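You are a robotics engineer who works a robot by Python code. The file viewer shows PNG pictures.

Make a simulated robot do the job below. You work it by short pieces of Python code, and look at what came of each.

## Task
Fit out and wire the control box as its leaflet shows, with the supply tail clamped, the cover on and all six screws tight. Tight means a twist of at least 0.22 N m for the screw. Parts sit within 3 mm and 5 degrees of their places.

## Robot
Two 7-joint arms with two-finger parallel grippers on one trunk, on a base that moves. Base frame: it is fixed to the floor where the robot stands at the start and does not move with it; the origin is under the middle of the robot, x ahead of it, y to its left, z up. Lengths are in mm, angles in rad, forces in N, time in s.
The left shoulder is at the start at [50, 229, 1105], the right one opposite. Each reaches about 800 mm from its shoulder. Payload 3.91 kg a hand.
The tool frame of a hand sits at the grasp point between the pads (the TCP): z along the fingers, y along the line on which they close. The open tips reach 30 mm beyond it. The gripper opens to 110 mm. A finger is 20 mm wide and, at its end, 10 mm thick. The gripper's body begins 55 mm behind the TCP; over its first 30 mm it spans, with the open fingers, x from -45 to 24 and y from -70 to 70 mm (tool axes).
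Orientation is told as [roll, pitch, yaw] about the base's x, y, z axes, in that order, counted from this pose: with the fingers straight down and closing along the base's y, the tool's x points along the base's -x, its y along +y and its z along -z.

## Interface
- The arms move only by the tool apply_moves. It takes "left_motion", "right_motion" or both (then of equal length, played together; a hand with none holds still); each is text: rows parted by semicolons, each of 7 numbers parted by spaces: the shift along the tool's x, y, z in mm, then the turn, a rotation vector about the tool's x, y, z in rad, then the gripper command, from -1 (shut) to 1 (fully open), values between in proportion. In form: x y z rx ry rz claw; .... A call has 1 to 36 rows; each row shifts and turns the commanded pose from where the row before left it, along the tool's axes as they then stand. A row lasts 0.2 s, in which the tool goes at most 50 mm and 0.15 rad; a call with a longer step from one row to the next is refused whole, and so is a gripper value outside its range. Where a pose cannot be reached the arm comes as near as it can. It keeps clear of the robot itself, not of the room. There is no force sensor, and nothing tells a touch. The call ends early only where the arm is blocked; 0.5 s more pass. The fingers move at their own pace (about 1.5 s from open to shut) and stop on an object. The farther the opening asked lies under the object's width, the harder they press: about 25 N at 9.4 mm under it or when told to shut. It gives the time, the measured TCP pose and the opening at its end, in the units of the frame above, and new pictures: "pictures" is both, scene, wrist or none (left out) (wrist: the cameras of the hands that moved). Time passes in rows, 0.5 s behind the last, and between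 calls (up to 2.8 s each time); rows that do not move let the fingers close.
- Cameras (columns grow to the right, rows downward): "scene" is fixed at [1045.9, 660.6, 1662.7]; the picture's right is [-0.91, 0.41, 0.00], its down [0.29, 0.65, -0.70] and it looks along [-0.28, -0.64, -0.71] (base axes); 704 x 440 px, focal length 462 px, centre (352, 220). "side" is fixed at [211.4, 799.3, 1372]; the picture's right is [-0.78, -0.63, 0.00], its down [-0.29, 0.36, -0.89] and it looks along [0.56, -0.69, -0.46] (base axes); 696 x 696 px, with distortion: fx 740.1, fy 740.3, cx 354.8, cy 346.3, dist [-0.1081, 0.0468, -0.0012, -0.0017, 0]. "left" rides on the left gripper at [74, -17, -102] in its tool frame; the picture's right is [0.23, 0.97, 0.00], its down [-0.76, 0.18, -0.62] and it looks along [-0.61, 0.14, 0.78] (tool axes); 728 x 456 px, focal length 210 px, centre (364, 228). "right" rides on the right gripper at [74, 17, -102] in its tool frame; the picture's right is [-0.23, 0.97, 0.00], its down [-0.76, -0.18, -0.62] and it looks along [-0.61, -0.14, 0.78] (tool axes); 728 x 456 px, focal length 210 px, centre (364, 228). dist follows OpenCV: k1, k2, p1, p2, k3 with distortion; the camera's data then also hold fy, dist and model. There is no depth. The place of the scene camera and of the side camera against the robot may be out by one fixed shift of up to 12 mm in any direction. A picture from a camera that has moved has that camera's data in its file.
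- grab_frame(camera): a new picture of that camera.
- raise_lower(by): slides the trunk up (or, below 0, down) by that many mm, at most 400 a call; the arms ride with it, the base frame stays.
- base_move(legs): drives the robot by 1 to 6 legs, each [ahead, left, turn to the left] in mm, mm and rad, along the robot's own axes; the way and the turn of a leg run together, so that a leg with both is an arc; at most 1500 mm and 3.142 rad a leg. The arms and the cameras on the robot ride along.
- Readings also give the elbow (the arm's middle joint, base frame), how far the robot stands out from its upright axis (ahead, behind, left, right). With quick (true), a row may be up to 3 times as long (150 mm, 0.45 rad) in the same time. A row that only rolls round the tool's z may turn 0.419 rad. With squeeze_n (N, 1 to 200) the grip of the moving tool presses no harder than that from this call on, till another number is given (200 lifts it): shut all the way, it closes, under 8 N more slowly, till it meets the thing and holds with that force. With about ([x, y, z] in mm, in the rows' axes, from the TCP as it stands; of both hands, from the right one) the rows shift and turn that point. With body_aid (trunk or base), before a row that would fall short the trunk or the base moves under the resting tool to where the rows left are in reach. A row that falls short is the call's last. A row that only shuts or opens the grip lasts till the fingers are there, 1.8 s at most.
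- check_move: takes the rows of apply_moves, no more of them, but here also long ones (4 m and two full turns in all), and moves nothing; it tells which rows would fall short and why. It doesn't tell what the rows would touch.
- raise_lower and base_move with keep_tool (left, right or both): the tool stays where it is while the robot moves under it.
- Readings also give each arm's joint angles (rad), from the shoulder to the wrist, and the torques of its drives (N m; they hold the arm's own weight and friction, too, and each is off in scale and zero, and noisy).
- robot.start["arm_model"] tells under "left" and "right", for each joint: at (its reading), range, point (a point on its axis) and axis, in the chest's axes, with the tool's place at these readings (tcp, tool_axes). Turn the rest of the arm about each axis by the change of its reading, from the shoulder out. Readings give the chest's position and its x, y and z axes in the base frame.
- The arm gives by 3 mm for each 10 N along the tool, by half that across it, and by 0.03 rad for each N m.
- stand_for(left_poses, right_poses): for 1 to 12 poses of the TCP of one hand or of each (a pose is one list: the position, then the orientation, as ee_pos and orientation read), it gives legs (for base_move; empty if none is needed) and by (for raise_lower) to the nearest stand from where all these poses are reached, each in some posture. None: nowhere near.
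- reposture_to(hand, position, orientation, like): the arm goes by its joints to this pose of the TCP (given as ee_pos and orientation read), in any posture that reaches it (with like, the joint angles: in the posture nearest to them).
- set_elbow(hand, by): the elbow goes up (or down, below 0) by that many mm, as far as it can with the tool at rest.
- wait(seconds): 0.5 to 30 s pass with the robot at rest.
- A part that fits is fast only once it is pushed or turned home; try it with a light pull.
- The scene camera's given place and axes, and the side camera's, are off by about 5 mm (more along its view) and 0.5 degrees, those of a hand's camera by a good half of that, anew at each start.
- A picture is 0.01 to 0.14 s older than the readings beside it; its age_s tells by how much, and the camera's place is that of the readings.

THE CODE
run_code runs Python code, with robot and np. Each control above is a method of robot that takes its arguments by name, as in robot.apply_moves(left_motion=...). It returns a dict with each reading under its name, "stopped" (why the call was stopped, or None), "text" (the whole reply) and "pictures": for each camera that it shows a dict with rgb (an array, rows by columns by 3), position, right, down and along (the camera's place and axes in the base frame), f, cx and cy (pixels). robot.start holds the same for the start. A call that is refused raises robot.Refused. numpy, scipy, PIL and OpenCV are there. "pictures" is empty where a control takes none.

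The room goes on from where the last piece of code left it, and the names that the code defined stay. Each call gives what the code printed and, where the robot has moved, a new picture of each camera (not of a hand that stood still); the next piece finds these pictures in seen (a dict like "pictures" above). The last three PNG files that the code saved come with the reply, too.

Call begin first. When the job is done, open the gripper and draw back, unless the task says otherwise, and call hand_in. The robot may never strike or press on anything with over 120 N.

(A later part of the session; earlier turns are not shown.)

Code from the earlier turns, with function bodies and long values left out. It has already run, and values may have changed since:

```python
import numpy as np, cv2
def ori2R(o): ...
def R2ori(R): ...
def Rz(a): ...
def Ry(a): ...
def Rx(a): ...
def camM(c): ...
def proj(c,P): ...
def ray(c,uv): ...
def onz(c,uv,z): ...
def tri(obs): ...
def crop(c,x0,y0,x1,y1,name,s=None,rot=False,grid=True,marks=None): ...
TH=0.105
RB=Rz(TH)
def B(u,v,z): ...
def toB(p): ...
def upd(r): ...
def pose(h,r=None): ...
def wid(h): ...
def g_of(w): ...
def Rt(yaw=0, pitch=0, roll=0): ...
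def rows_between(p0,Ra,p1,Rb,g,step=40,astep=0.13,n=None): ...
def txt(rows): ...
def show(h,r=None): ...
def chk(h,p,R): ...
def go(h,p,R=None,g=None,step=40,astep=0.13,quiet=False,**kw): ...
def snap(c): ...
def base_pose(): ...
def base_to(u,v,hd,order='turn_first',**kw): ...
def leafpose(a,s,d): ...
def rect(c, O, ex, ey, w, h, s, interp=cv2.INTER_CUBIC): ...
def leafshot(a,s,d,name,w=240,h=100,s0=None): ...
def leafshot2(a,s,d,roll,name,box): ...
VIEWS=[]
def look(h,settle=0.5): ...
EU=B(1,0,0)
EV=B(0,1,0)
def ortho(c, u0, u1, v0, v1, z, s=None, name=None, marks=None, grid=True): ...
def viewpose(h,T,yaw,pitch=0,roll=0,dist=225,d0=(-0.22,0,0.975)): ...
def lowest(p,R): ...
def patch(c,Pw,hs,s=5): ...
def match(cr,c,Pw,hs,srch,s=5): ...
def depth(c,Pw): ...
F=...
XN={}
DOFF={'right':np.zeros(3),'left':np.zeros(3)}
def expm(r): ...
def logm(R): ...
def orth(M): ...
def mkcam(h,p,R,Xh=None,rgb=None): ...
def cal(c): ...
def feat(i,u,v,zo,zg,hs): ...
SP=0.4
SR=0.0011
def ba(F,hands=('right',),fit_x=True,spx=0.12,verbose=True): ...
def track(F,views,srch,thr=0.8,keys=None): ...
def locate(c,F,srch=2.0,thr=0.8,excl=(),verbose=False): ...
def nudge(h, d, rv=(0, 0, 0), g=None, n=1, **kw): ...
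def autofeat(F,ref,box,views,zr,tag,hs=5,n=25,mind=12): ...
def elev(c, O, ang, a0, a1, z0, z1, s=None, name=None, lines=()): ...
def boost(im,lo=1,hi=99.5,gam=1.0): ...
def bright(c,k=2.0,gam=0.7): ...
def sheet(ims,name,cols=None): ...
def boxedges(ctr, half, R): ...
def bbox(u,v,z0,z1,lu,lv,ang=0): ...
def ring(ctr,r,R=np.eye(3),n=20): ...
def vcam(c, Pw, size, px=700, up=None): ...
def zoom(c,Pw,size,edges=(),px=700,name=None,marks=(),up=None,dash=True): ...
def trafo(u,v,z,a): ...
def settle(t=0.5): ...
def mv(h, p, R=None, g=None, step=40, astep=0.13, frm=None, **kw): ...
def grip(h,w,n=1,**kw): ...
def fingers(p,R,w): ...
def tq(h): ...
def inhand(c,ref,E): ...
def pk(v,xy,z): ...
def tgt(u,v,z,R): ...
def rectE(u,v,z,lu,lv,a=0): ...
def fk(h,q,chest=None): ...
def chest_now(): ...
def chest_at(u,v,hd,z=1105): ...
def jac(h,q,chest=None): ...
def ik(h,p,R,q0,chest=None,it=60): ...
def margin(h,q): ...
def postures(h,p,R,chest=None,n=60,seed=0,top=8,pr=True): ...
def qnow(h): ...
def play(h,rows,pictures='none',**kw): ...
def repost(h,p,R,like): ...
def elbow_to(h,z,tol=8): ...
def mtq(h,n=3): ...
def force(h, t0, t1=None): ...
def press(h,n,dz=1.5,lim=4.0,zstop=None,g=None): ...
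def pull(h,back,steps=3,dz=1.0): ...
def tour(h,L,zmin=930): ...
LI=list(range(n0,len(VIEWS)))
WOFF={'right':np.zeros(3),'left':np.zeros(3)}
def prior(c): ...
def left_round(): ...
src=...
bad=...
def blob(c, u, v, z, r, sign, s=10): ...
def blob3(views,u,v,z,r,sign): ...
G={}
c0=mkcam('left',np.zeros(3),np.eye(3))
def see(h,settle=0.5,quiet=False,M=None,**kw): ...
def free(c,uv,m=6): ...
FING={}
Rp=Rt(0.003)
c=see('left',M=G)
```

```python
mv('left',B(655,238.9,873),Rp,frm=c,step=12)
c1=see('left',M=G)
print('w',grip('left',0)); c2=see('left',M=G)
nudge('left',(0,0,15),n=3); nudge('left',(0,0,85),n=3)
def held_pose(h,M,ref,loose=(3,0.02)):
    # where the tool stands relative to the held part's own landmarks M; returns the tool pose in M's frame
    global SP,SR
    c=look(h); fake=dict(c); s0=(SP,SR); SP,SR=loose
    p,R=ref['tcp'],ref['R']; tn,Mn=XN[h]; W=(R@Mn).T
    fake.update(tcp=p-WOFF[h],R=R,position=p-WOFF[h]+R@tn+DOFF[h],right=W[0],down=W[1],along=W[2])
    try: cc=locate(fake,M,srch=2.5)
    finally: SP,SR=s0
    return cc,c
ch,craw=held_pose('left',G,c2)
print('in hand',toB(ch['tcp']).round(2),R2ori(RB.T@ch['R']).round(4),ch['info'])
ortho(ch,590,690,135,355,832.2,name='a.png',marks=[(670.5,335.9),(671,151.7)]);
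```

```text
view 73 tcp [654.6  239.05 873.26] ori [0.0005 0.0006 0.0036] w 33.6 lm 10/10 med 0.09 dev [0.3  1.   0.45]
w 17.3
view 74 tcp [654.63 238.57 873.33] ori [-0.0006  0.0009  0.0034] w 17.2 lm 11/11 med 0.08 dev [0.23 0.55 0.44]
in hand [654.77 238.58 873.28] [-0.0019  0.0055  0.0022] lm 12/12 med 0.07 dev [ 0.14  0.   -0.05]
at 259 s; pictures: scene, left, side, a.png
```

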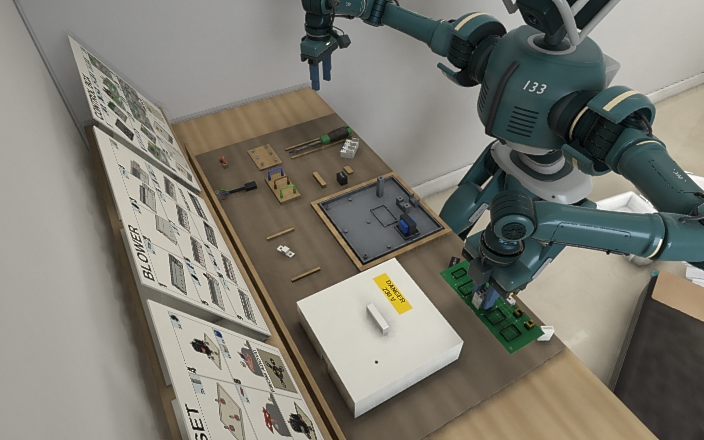

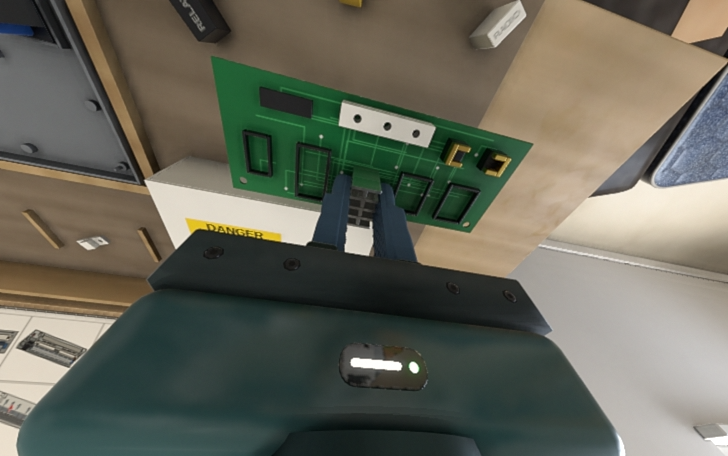

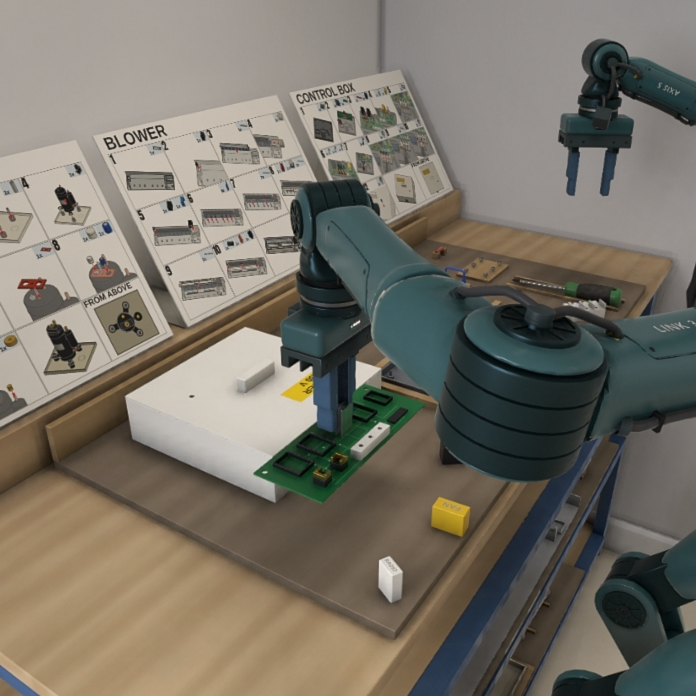

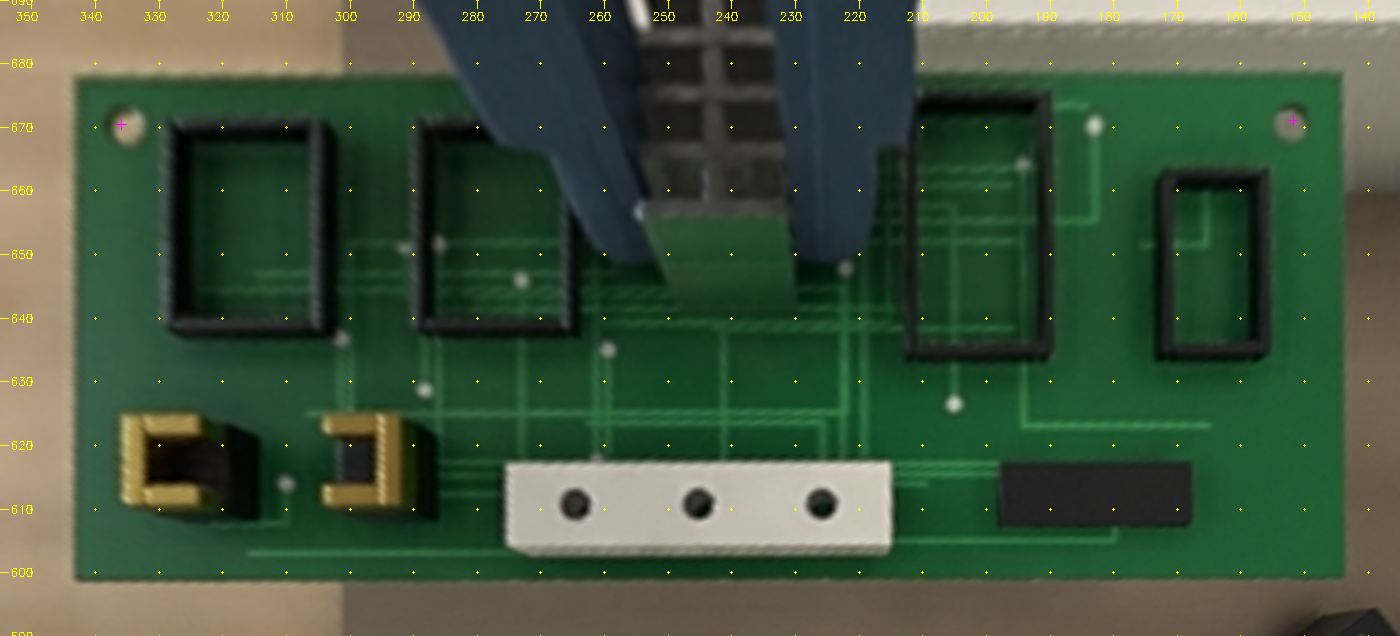

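```python
Rh=ch['R']; 
HELD=dict(off=Rh.T@(B(670.4,243.45,832.2)-ch['tcp']))
Rboard_in_tool=Rh.T@Rz(TH+0.002)
print(HELD['off'])
Rgoal=Rz(TH+0.0045)@Rboard_in_tool.T
print(R2ori(RB.T@Rgoal))
mv('left',tgt(742.6,-121.7,932,Rgoal),Rgoal,step=35); settle(); show('left')
print(chk('left',tgt(742.6,-121.7,835,Rgoal),Rgoal)['text'])
mv('left',tgt(742.6,-121.7,890,Rgoal),Rgoal,step=15)
c=see('left',verbose=True)
def boardinfo(c):
    m=toB(c['tcp']+c['R']@HELD['off']); Rb=c['R']@Rboard_in_tool; print('hole mid',m.round(2),'board rot',logm(RB.T@Rb).round(4)); return B(*m),Rb
boardinfo(c)
mv('left',tgt(742.6,-121.7,864,Rgoal),Rgoal,frm=c,step=10)
c=see('left',verbose=True); m_,Rb=boardinfo(c)
def pinview(c):
    m_,Rb=boardinfo(c); ims=[]
    for s,pin in((1,(742.1,-29.7)),(-1,(743.1,-213.7))):
        hc=m_+Rb@np.array([0,s*92,0]); ims.append(zoom(bright(c,1.5,.8),hc,40,[ring(hc,2.9),ring(B(*pin,849),1.2)+ring(B(*pin,840.3),4.5)],px=600))
    sheet(ims,'a.png')
pinview(c)
```

```text
[-15.86243721   4.91552545  40.98248289]
[-0.00187116  0.00546916  0.00470662]
left uvz [ 724.9 -126.2  973.5] ori [-0.009  0.003  0.003] w 17.2 q [ 1.78  0.04 -1.7   1.15 -1.32  1.54 -2.05] el [ 571.  133. 1164.] t 262.4 stop None
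every row is in reach
[('wb', np.float64(0.13)), ('tr15_4', np.float64(0.25)), ('tr15_6', np.float64(0.06)), ('tr15_7', np.float64(0.22))]
view 76 tcp [ 725.27 -127.48  932.93] ori [-0.0015  0.0017  0.0039] w 17.2 lm 4/4 med 0.17 dev [-0.84 -0.67 -0.34]
hole mid [ 741.04 -122.57  891.91] board rot [ 0.0004 -0.0038  0.0037]
[('wb', np.float64(0.17)), ('tr15_4', np.float64(0.08)), ('tr15_7', np.float64(0.18)), ('tr13_0', np.float64(0.07))]
view 77 tcp [ 727.77 -126.89  905.09] ori [0.0029 0.0077 0.0037] w 17.2 lm 4/4 med 0.13 dev [-0.04  0.06  0.81]
hole mid [ 743.3  -121.79  864.  ] board rot [0.0048 0.0022 0.0035]
hole mid [ 743.3  -121.79  864.  ] board rot [0.0048 0.0022 0.0035]
at 266 s; pictures: scene, left, side, a.png
```

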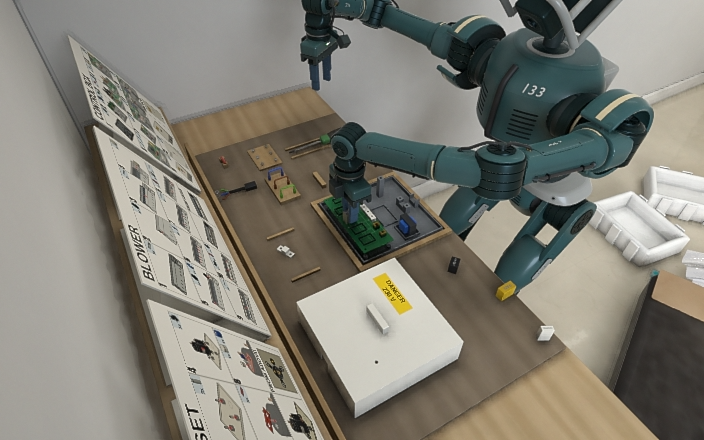

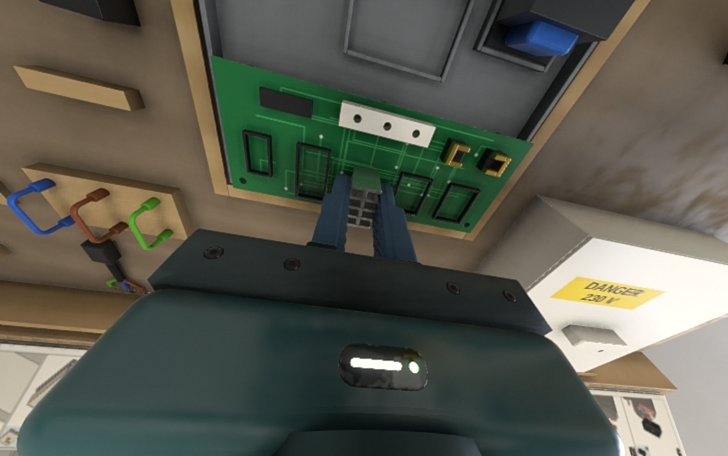

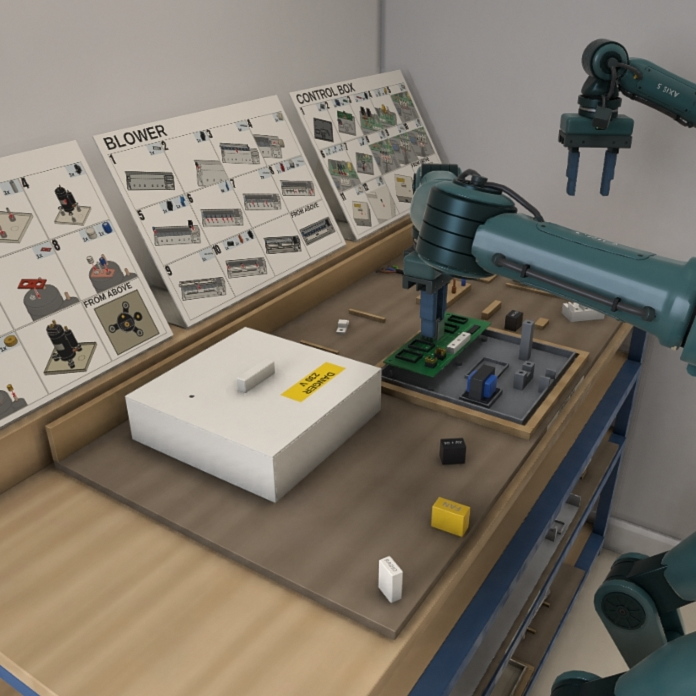

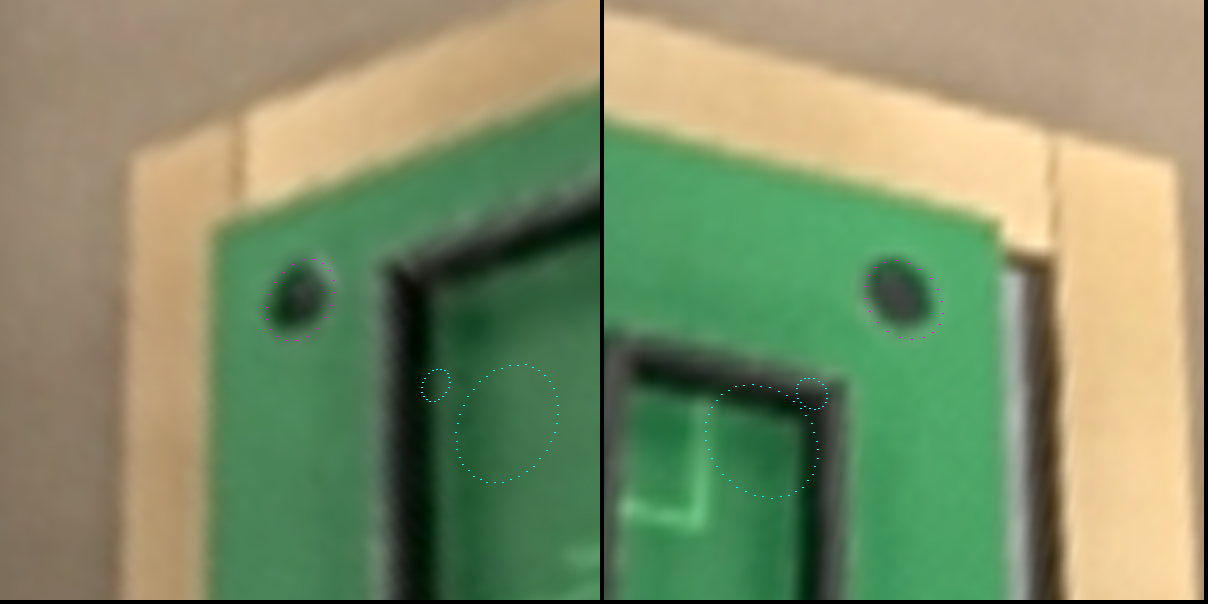

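```python
nudge('left',(-0.7,0.2,-10),rv=(-0.003,-0.001,0.0008),n=2)
c=see('left'); boardinfo(c)
def press(h,n,dz=1.5,lim=4.0,zstop=None,g=None,M=None):
    c=see(h,quiet=True,M=M); z0=c['tcp'][2]; t0=mtq(h,2); cmd=0
    for i in range(n):
        nudge(h,(0,0,-dz),g=g); cmd+=dz; c=see(h,quiet=True,M=M); z=c['tcp'][2]; lag=z-(z0-cmd)
        f=toB(c['tcp']+c['R']@HELD['off'])
        print('cmd -%.1f lag %.1f part'%(cmd,lag),f.round(2),'ori',R2ori(RB.T@c['R']).round(3),'F',force(h,t0).round(1),'w',c['w'])
        if lag>lim or (zstop is not None and f[2]<zstop): break
    return c
m=toB(c['tcp']+c['R']@HELD['off'])
if np.hypot(m[0]-742.6,m[1]+121.7)<0.8:
    c=press('left',5,dz=1.5,lim=2.0)
pinview(c)
```

```text
view 78 tcp [ 727.48 -126.07  895.04] ori [-0.0042  0.0121  0.004 ] w 17.2 lm 4/4 med 0.15 dev [0.18 0.39 0.14]
hole mid [ 742.83 -121.26  853.85] board rot [-0.0023  0.0067  0.0038]
cmd -1.5 lag 0.2 part [ 742.86 -121.29  852.51] ori [-0.004  0.013  0.004] F [0.1 1.1 1. ] w 17.2
cmd -3.0 lag -0.4 part [ 742.94 -121.49  850.45] ori [-0.004  0.012  0.003] F [-0.  -0.3  1. ] w 17.2
cmd -4.5 lag -0.5 part [ 742.87 -121.55  848.84] ori [-0.006  0.013  0.003] F [ 0.9 -1.7 -0.8] w 17.2
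cmd -6.0 lag -0.5 part [ 742.88 -121.45  847.36] ori [-0.005  0.014  0.003] F [-1.4  2.1  0.9] w 17.2
cmd -7.5 lag -0.3 part [ 742.85 -121.48  846.05] ori [-0.004  0.014  0.003] F [-0.9  1.1  1.2] w 17.2
hole mid [ 742.85 -121.48  846.05] board rot [-0.0025  0.0083  0.0029]
at 274 s; pictures: scene, left, side, a.png
```

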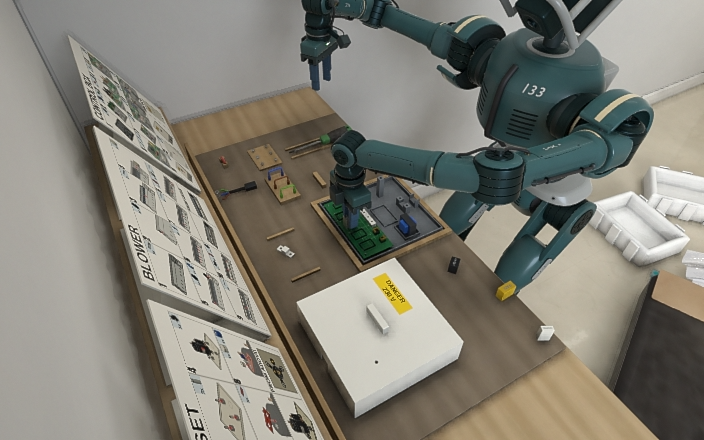

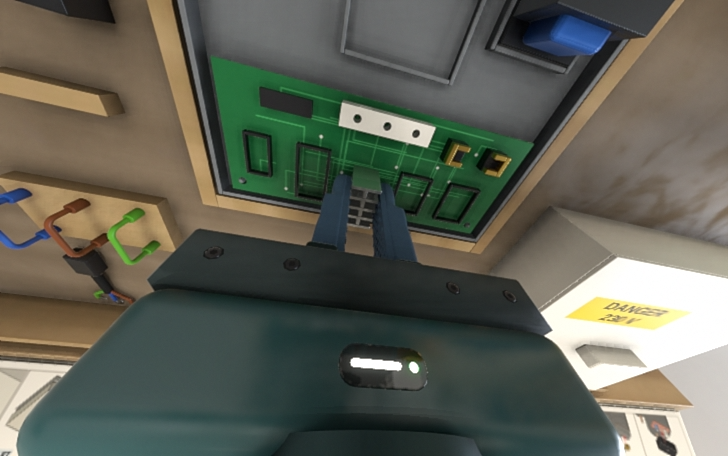

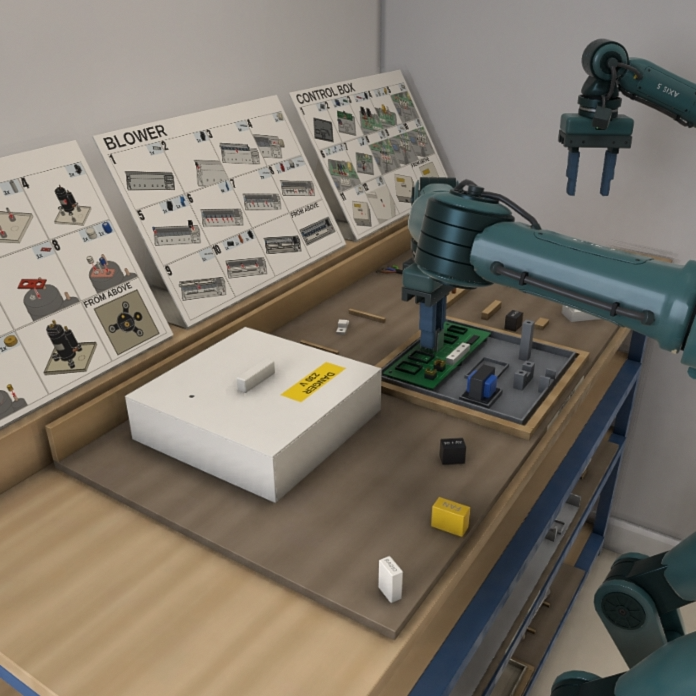

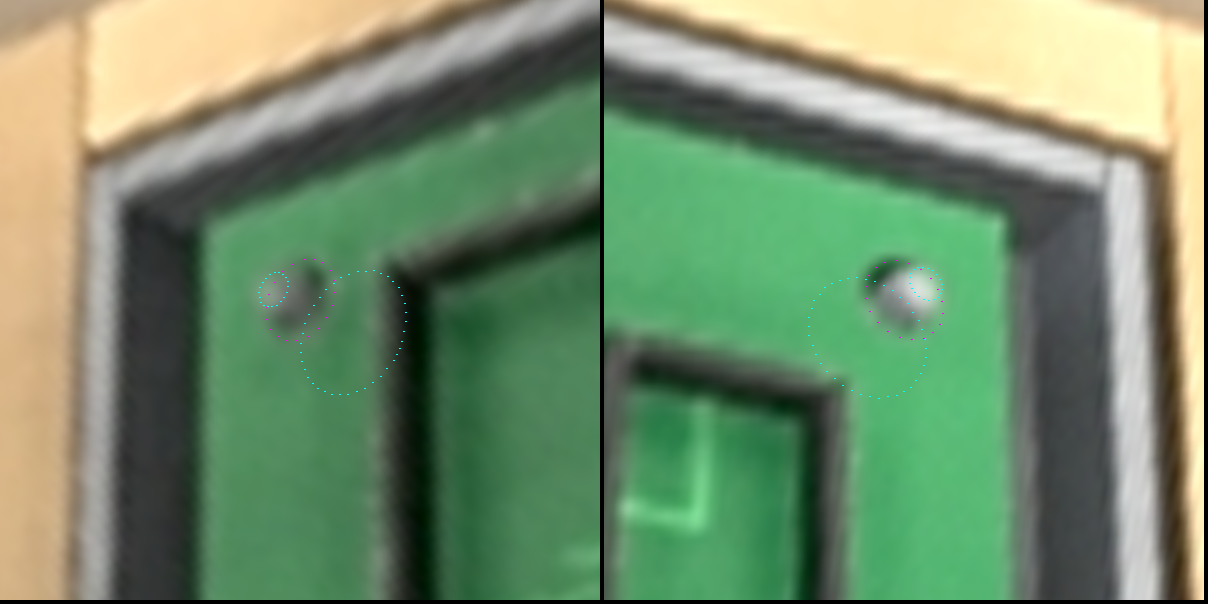

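```python
nudge('left',(0,0,0),rv=(0.001,-0.006,0))
c=press('left',9,dz=1.5,lim=4.5)
pinview(c)
```

```text
cmd -1.5 lag -0.4 part [ 742.84 -121.37  844.13] ori [-0.002  0.001  0.004] F [-0.2  1.4  0.6] w 17.2
cmd -3.0 lag -0.4 part [ 742.24 -121.83  842.7 ] ori [-0.001 -0.     0.003] F [-1.1 -0.8 -0.8] w 17.2
cmd -4.5 lag 1.1 part [ 742.24 -121.82  842.71] ori [-0.001 -0.     0.003] F [-1.1 -2.9  2.2] w 17.2
cmd -6.0 lag 2.6 part [ 742.25 -121.82  842.69] ori [-0.002  0.     0.003] F [ 0.7 -2.3  4.9] w 17.2
cmd -7.5 lag 4.1 part [ 742.24 -121.83  842.69] ori [-0.001 -0.     0.004] F [-1.  -0.6  7.4] w 17.2
cmd -9.0 lag 5.6 part [ 742.24 -121.84  842.7 ] ori [-0.002 -0.     0.004] F [-4.5  2.5 11.8] w 17.2
hole mid [ 742.24 -121.84  842.7 ] board rot [ 0.0004 -0.0055  0.0034]
at 281 s; pictures: scene, left, side, a.png
```

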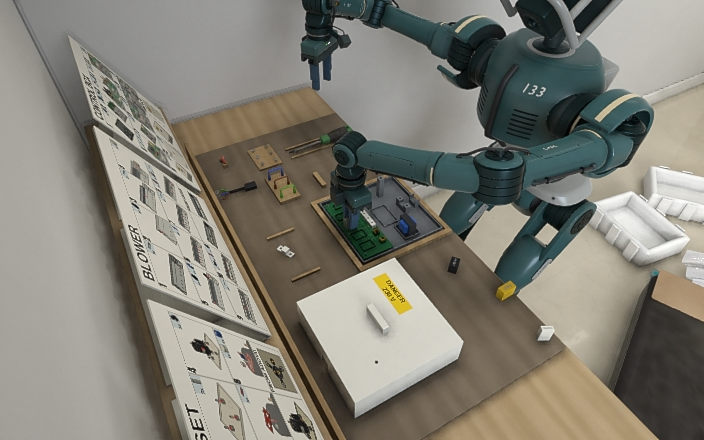

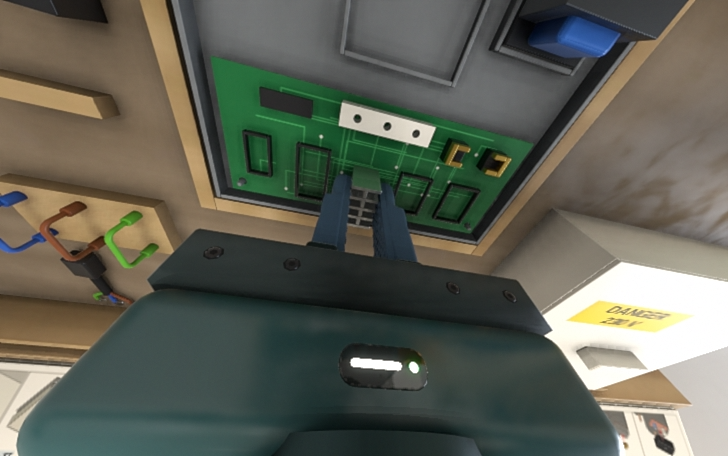

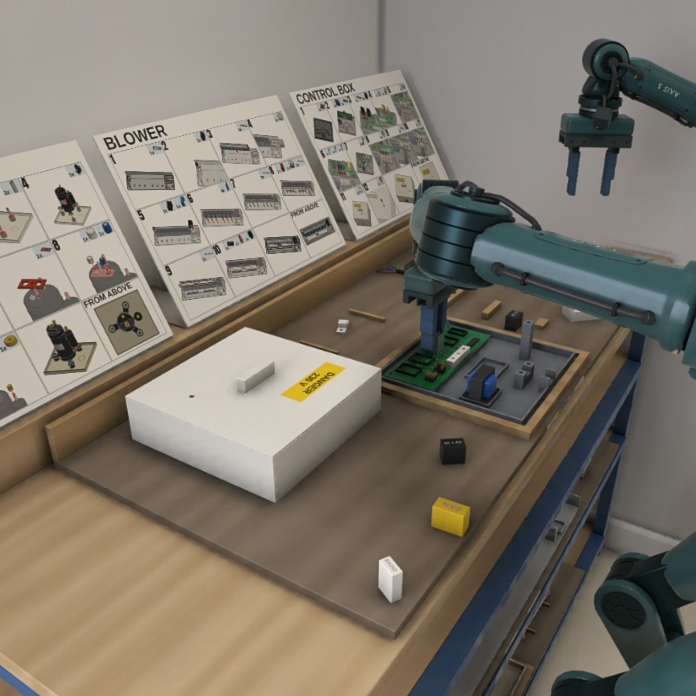

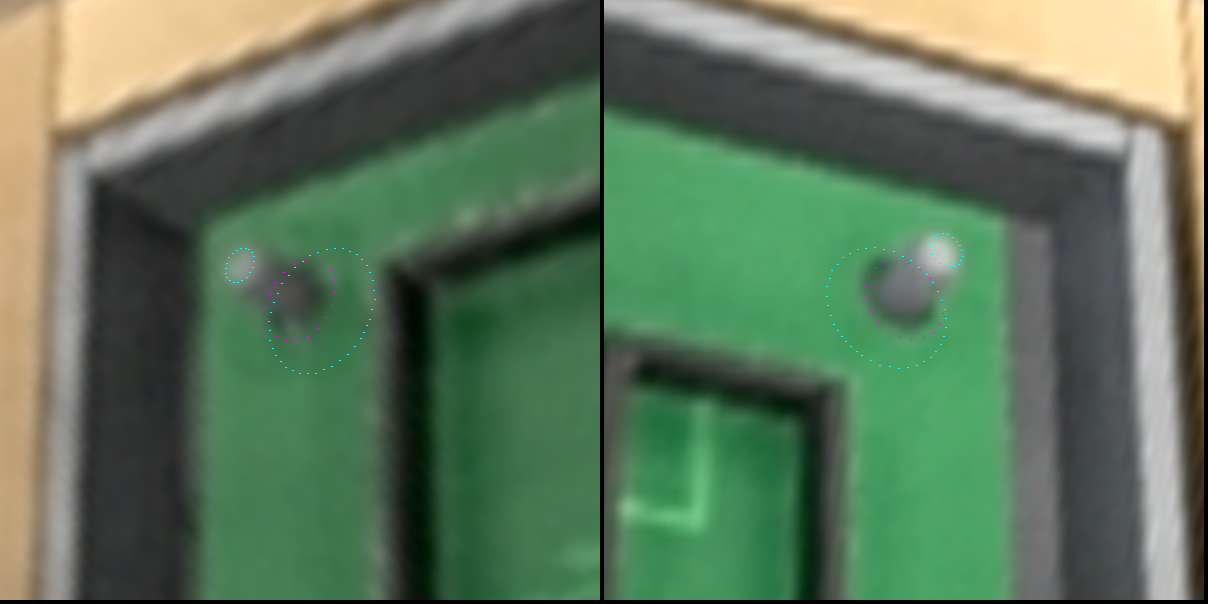

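```python
c=pull('left',5.6,3,1.0)
z=toB(c['tcp']+c['R']@HELD['off'])[2]
if z<843.3:
    nudge('left',(0,0,-3)); grip('left',32); nudge('left',(0,0,45),n=4)
    n1=len(VIEWS)
    grip('left',110)
    for p_,yaw in [((735,-120,935),0),((690,-100,940),0),((690,-60,935),1.57),((690,-120,935),1.57),((735,-60,935),0.2),((680,-150,945),-0.5)]:
        mv('left',B(*p_),Rt(yaw)); c=see('left')
    PV=list(range(n1,len(VIEWS)))
    ortho(bright(cal(PV[0]),1.3,.9),660,765,-235,-10,842.2,name='a.png')
```

```text
unloaded [ 742.25 -121.81  842.74]
pull 1.0 [ 742.25 -121.8   842.75] F [-0.7  0.2 -1.2]
pull 2.0 [ 742.26 -121.82  843.58] F [-1.9  3.6 -2.7]
pull 3.0 [ 742.25 -121.85  843.62] F [-3.6  4.5 -2.4]
at 289 s; pictures: scene, side
```

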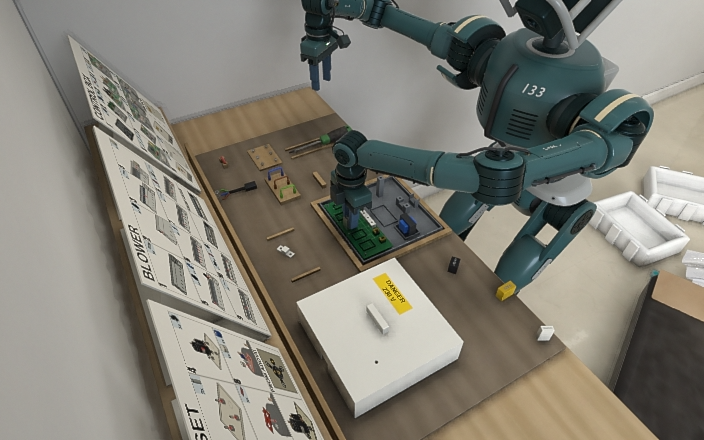

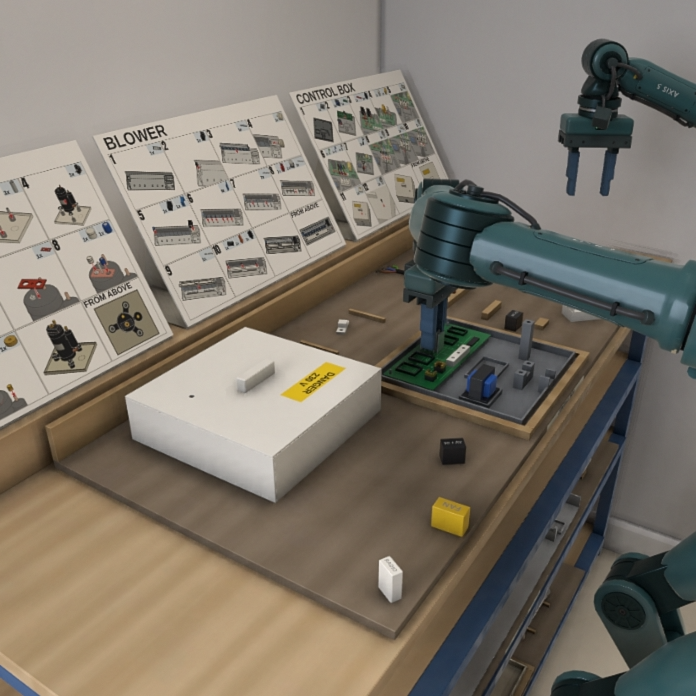

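```python
def flow(a,b,pts,hs=9):
    out=[]
    for u,v in pts:
        A=cv2.resize(a['rgb'][v-hs:v+hs,u-hs:u+hs],None,fx=6,fy=6,interpolation=cv2.INTER_CUBIC).astype(np.float32)
        Bi=cv2.resize(b['rgb'][v-hs-5:v+hs+5,u-hs-5:u+hs+5],None,fx=6,fy=6,interpolation=cv2.INTER_CUBIC).astype(np.float32)
        res=cv2.matchTemplate(Bi,A,cv2.TM_CCOEFF_NORMED); _,mx,_,(x,y)=cv2.minMaxLoc(res); out.append((round(x/6-5,2),round(y/6-5,2),round(mx,2)))
    return out
pts=[(452,82),(343,53),(200,205),(120,113),(572,70),(387,127),(258,150)]
for j in (-3,-2,-1): print(flow(VIEWS[-4],VIEWS[j],pts), toB(VIEWS[j]['tcp']).round(1))
```

```text
[(0.0, 0.0, 1.0), (0.0, 0.0, 1.0), (0.0, 0.0, 1.0), (0.0, 0.0, 1.0), (0.0, 0.0, 1.0), (0.0, 0.0, 1.0), (0.0, 0.0, 0.99)] [ 726.6 -126.6  882.4]
[(0.0, 0.0, 1.0), (0.0, 0.0, 1.0), (1.0, -1.33, 1.0), (1.33, -1.0, 0.99), (-0.17, 0.0, 0.99), (0.0, 0.0, 1.0), (0.0, 0.0, 0.98)] [ 727.4 -126.6  883.6]
[(0.0, 0.0, 1.0), (0.0, 0.0, 1.0), (1.17, -1.33, 1.0), (1.33, -1.0, 0.99), (-0.17, 0.0, 0.99), (0.0, 0.0, 1.0), (0.0, -0.17, 0.99)] [ 727.4 -126.6  883.6]
at 289 s; pictures: none, as the robot has not moved
```

```python
nudge('left',(0,0,-4.5),n=3); c=see('left'); print(flow(VIEWS[-5],VIEWS[-1],pts))
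nudge('left',(0,0,1.2)); grip('left',32); nudge('left',(0,0,45),n=4)
n1=len(VIEWS)
grip('left',110)
for p_,yaw in [((735,-120,935),0),((690,-100,940),0),((690,-60,935),1.57),((690,-120,935),1.57),((735,-60,935),0.2),((680,-150,945),-0.5)]:
    mv('left',B(*p_),Rt(yaw)); c=see('left',verbose=True)
PV=list(range(n1,len(VIEWS)))
ortho(bright(cal(PV[0]),1.3,.9),660,765,-235,-10,842.2,name='a.png');
```

```text
view 96 tcp [ 726.46 -126.77  883.87] ori [0.0003 0.001  0.0039] w 17.2 lm 3/4 med 0.10 dev [-0.62  0.06  0.27]
[(0.0, 0.0, 1.0), (0.0, 0.0, 0.99), (-0.17, -0.33, 1.0), (-0.33, -0.67, 0.99), (-0.17, 0.0, 1.0), (0.0, 0.0, 1.0), (0.0, 0.0, 0.98)]
[('wb', np.float64(0.48)), ('tr15_4', np.float64(0.09)), ('tr15_7', np.float64(0.14)), ('tr13_0', np.float64(0.21))]
view 97 tcp [ 734.79 -120.93  936.16] ori [-0.0019  0.0007  0.0037] w 109.6 lm 4/4 med 0.17 dev [ 0.26 -0.41  0.43]
[('relay', np.float64(0.17)), ('wb', np.float64(0.16)), ('tr15_4', np.float64(0.42)), ('tr15_6', np.float64(0.05)), ('tr15_7', np.float64(0.32)), ('tr15_10', np.float64(0.48))]
view 98 tcp [690.75 -99.3  940.98] ori [-0.0027  0.0015  0.004 ] w 109.6 lm 6/6 med 0.24 dev [-0.99 -0.1  -0.09]
[('clL', np.float64(0.01)), ('clR', np.float64(0.07)), ('tr15_6', np.float64(0.13)), ('tr15_7', np.float64(0.08))]
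view 99 tcp [688.83 -63.   936.01] ori [ 0.003  -0.0014  1.5741] w 109.6 lm 4/4 med 0.07 dev [-0.26 -0.23 -0.09]
[('post', np.float64(0.44)), ('clL', np.float64(0.13)), ('clR', np.float64(0.14)), ('tr15_0', np.float64(0.32)), ('tr15_7', np.float64(0.17))]
view 100 tcp [ 688.72 -119.98  935.93] ori [ 0.002  -0.0019  1.5684] w 109.6 lm 5/5 med 0.17 dev [-0.54  0.37  0.34]
[('tr13_0', np.float64(0.04))]
view 101 tcp [735.58 -61.44 936.48] ori [0.0006 0.002  0.1957] w 109.6 lm 1/1 med 0.04 dev [-0.2   0.17 -0.22]
[('post', np.float64(0.23)), ('tr15_4', np.float64(0.15)), ('tr15_6', np.float64(0.1)), ('tr15_7', np.float64(0.03)), ('tr15_10', np.float64(0.18)), ('tr13_0', np.float64(0.2))]
view 102 tcp [ 677.25 -149.73  945.4 ] ori [ 0.0032 -0.004  -0.4974] w 109.6 lm 6/6 med 0.16 dev [-0.51 -0.52  0.79]
at 310 s; pictures: scene, left, side, a.png
```

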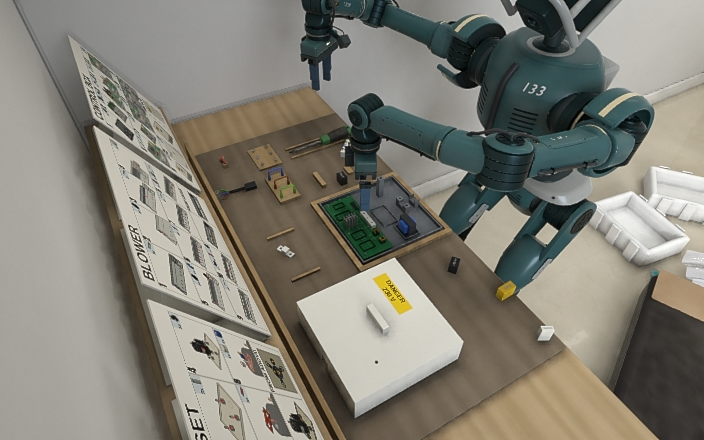

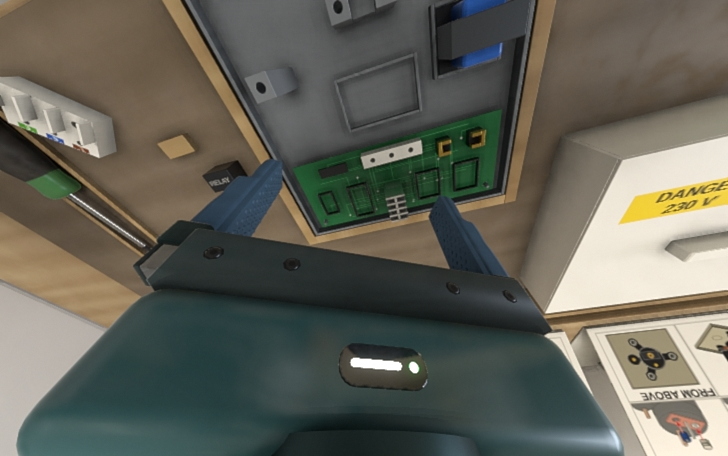

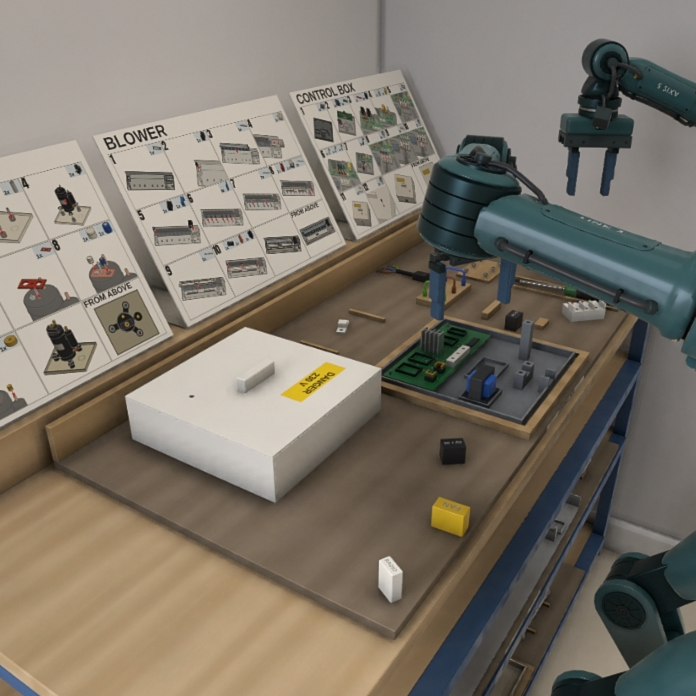

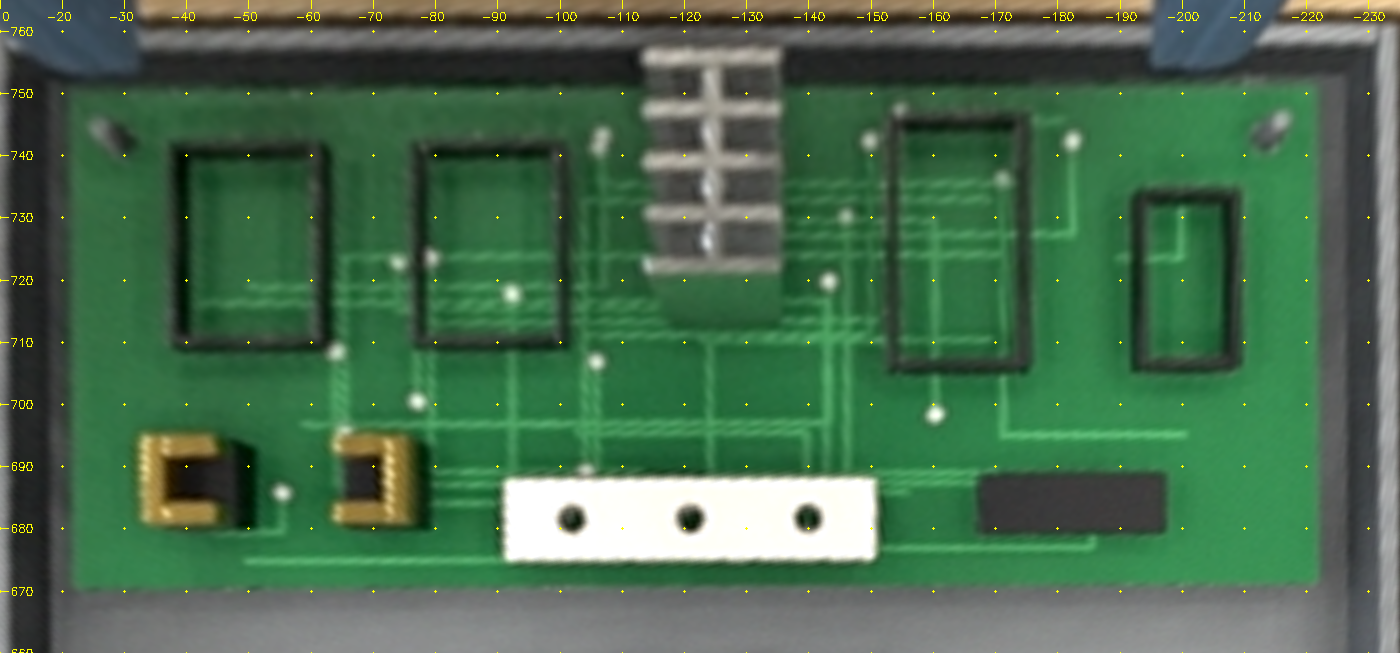

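```python
FB={k:F[k] for k in ('relay','wb','t1','t2','t3','lb1','lb2','lb3','tr15_0','tr13_0')}
for k in ('padR','tr13_1'): F[k]['dead']=True
i0=PV[0]
for k,(u,v,zg,hs) in {'h1':(681.5,-102,852,4),'h2':(681.5,-121,852,4),'h3':(681.5,-140,852,4),'d1':(698.4,-160.3,842.2,4),'d2':(706.8,-105.9,842.2,4),'d3':(742.3,-182.4,842.2,4),'d4':(700.5,-77.1,842.2,4),'d5':(719.6,-143.1,842.2,3.5),'d6':(685.7,-55.4,842.2,3),'d7':(717.8,-92.3,842.2,4),'e1':(695,-171.2,842.2,4),'e2':(677,-185.8,842.2,3),'e3':(675,-51,842.2,3.5),'d8':(742.3,-149.8,842.2,2.5),'d9':(741.8,-106.6,842.2,4),'ic1':(684,-197.3,843.5,7),'e4':(695,-199.5,842.2,3.5),'d10':(722.8,-74,842.2,2.5)}.items():
    F['p_'+k]=feat(i0,u,v,842.2,zg,hs)
TRAY=[k for k in F if k not in FB and not F[k].get('dead')]
for sr in (2.5,1.5):
    track(F,PV,sr,thr=0.85,keys=TRAY); print(ba(F,fit_x=False))
FT={k:F[k] for k in TRAY}
for k,f in FT.items(): print(k,toB(f['P']).round(2),len(f['obs']))
def see(h,settle=0.5,quiet=False,M=None,**kw):
    c=locate(look(h,settle),FT if M is None else M,**kw)
    if not quiet: print('view',c['id'],'tcp',toB(c['tcp']).round(2),'ori',R2ori(RB.T@c['R']).round(4),'w',c['w'],c.get('info',''))
    return c
sheet([ortho(bright(cal(i),1.5,.8),672,748,-108,-28,847,s=8) for i in (PV[0],PV[1],PV[2],PV[4])],'a.png',cols=2)
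sheet([ortho(bright(cal(i),1.5,.8),698,752,-215,-145,847,s=9) for i in (PV[0],PV[1],PV[3],PV[5])],'b.png',cols=2)
sheet([ortho(bright(cal(i),1.5,.8),676,700,-82,-32,857,s=13) for i in (PV[0],PV[1],PV[2],PV[4])],'c.png',cols=2)
```

```text
n 306 median px 0.066 90% 0.165 pose dev [1.12 1.13 0.92 0.55 0.45 0.58]
right t [  72.67   15.88 -102.5 ] rot mrad [-1.4  -4.21  1.24] sd [0. 0. 0. 0. 0. 0.]
left t [  72.32  -15.49 -102.5 ] rot mrad [-3.29 -2.22 -0.01] sd [0. 0. 0. 0. 0. 0.]
[]
n 306 median px 0.065 90% 0.166 pose dev [1.11 1.13 0.92 0.55 0.45 0.59]
right t [  72.67   15.88 -102.5 ] rot mrad [-1.4  -4.21  1.24] sd [0. 0. 0. 0. 0. 0.]
left t [  72.32  -15.49 -102.5 ] rot mrad [-3.29 -2.22 -0.01] sd [0. 0. 0. 0. 0. 0.]
[]
post [ 603.07 -191.89  895.54] 17
clL [ 577.82 -106.86  858.95] 17
clR [ 577.83 -136.9   858.96] 21
tr15_4 [ 651.4  -151.89  840.83] 15
tr15_6 [616.32 -91.63 841.08] 10
tr15_7 [650.72 -91.55 841.03] 19
tr15_8 [ 550.1  -133.88  859.42] 4
tr15_10 [ 616.63 -152.29  841.2 ] 6
p_h1 [ 680.68 -103.93  852.7 ] 6
p_h2 [ 680.63 -121.89  852.79] 6
p_h3 [ 680.58 -139.93  852.8 ] 6
p_d1 [ 698.24 -160.33  843.1 ] 6
p_d2 [ 706.75 -106.22  843.05] 6
p_d3 [ 741.87 -182.37  843.12] 4
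p_d4 [700.55 -77.52 843.15] 4
p_d5 [ 719.37 -143.25  843.11] 5
p_d6 [685.83 -55.87 843.1 ] 6
p_d7 [717.74 -92.67 843.17] 6
p_e1 [ 694.87 -171.15  843.13] 5
p_e2 [ 676.91 -185.62  843.31] 4
p_e3 [675.21 -51.49 843.09] 6
p_d8 [ 741.95 -149.93  843.08] 6
p_d9 [ 741.49 -107.03  843.45] 5
p_ic1 [ 683.72 -196.72  844.11] 4
p_e4 [ 694.74 -199.16  843.29] 5
p_d10 [722.67 -74.58 843.4 ] 6
at 310 s; pictures: a.png, b.png, c.png
```

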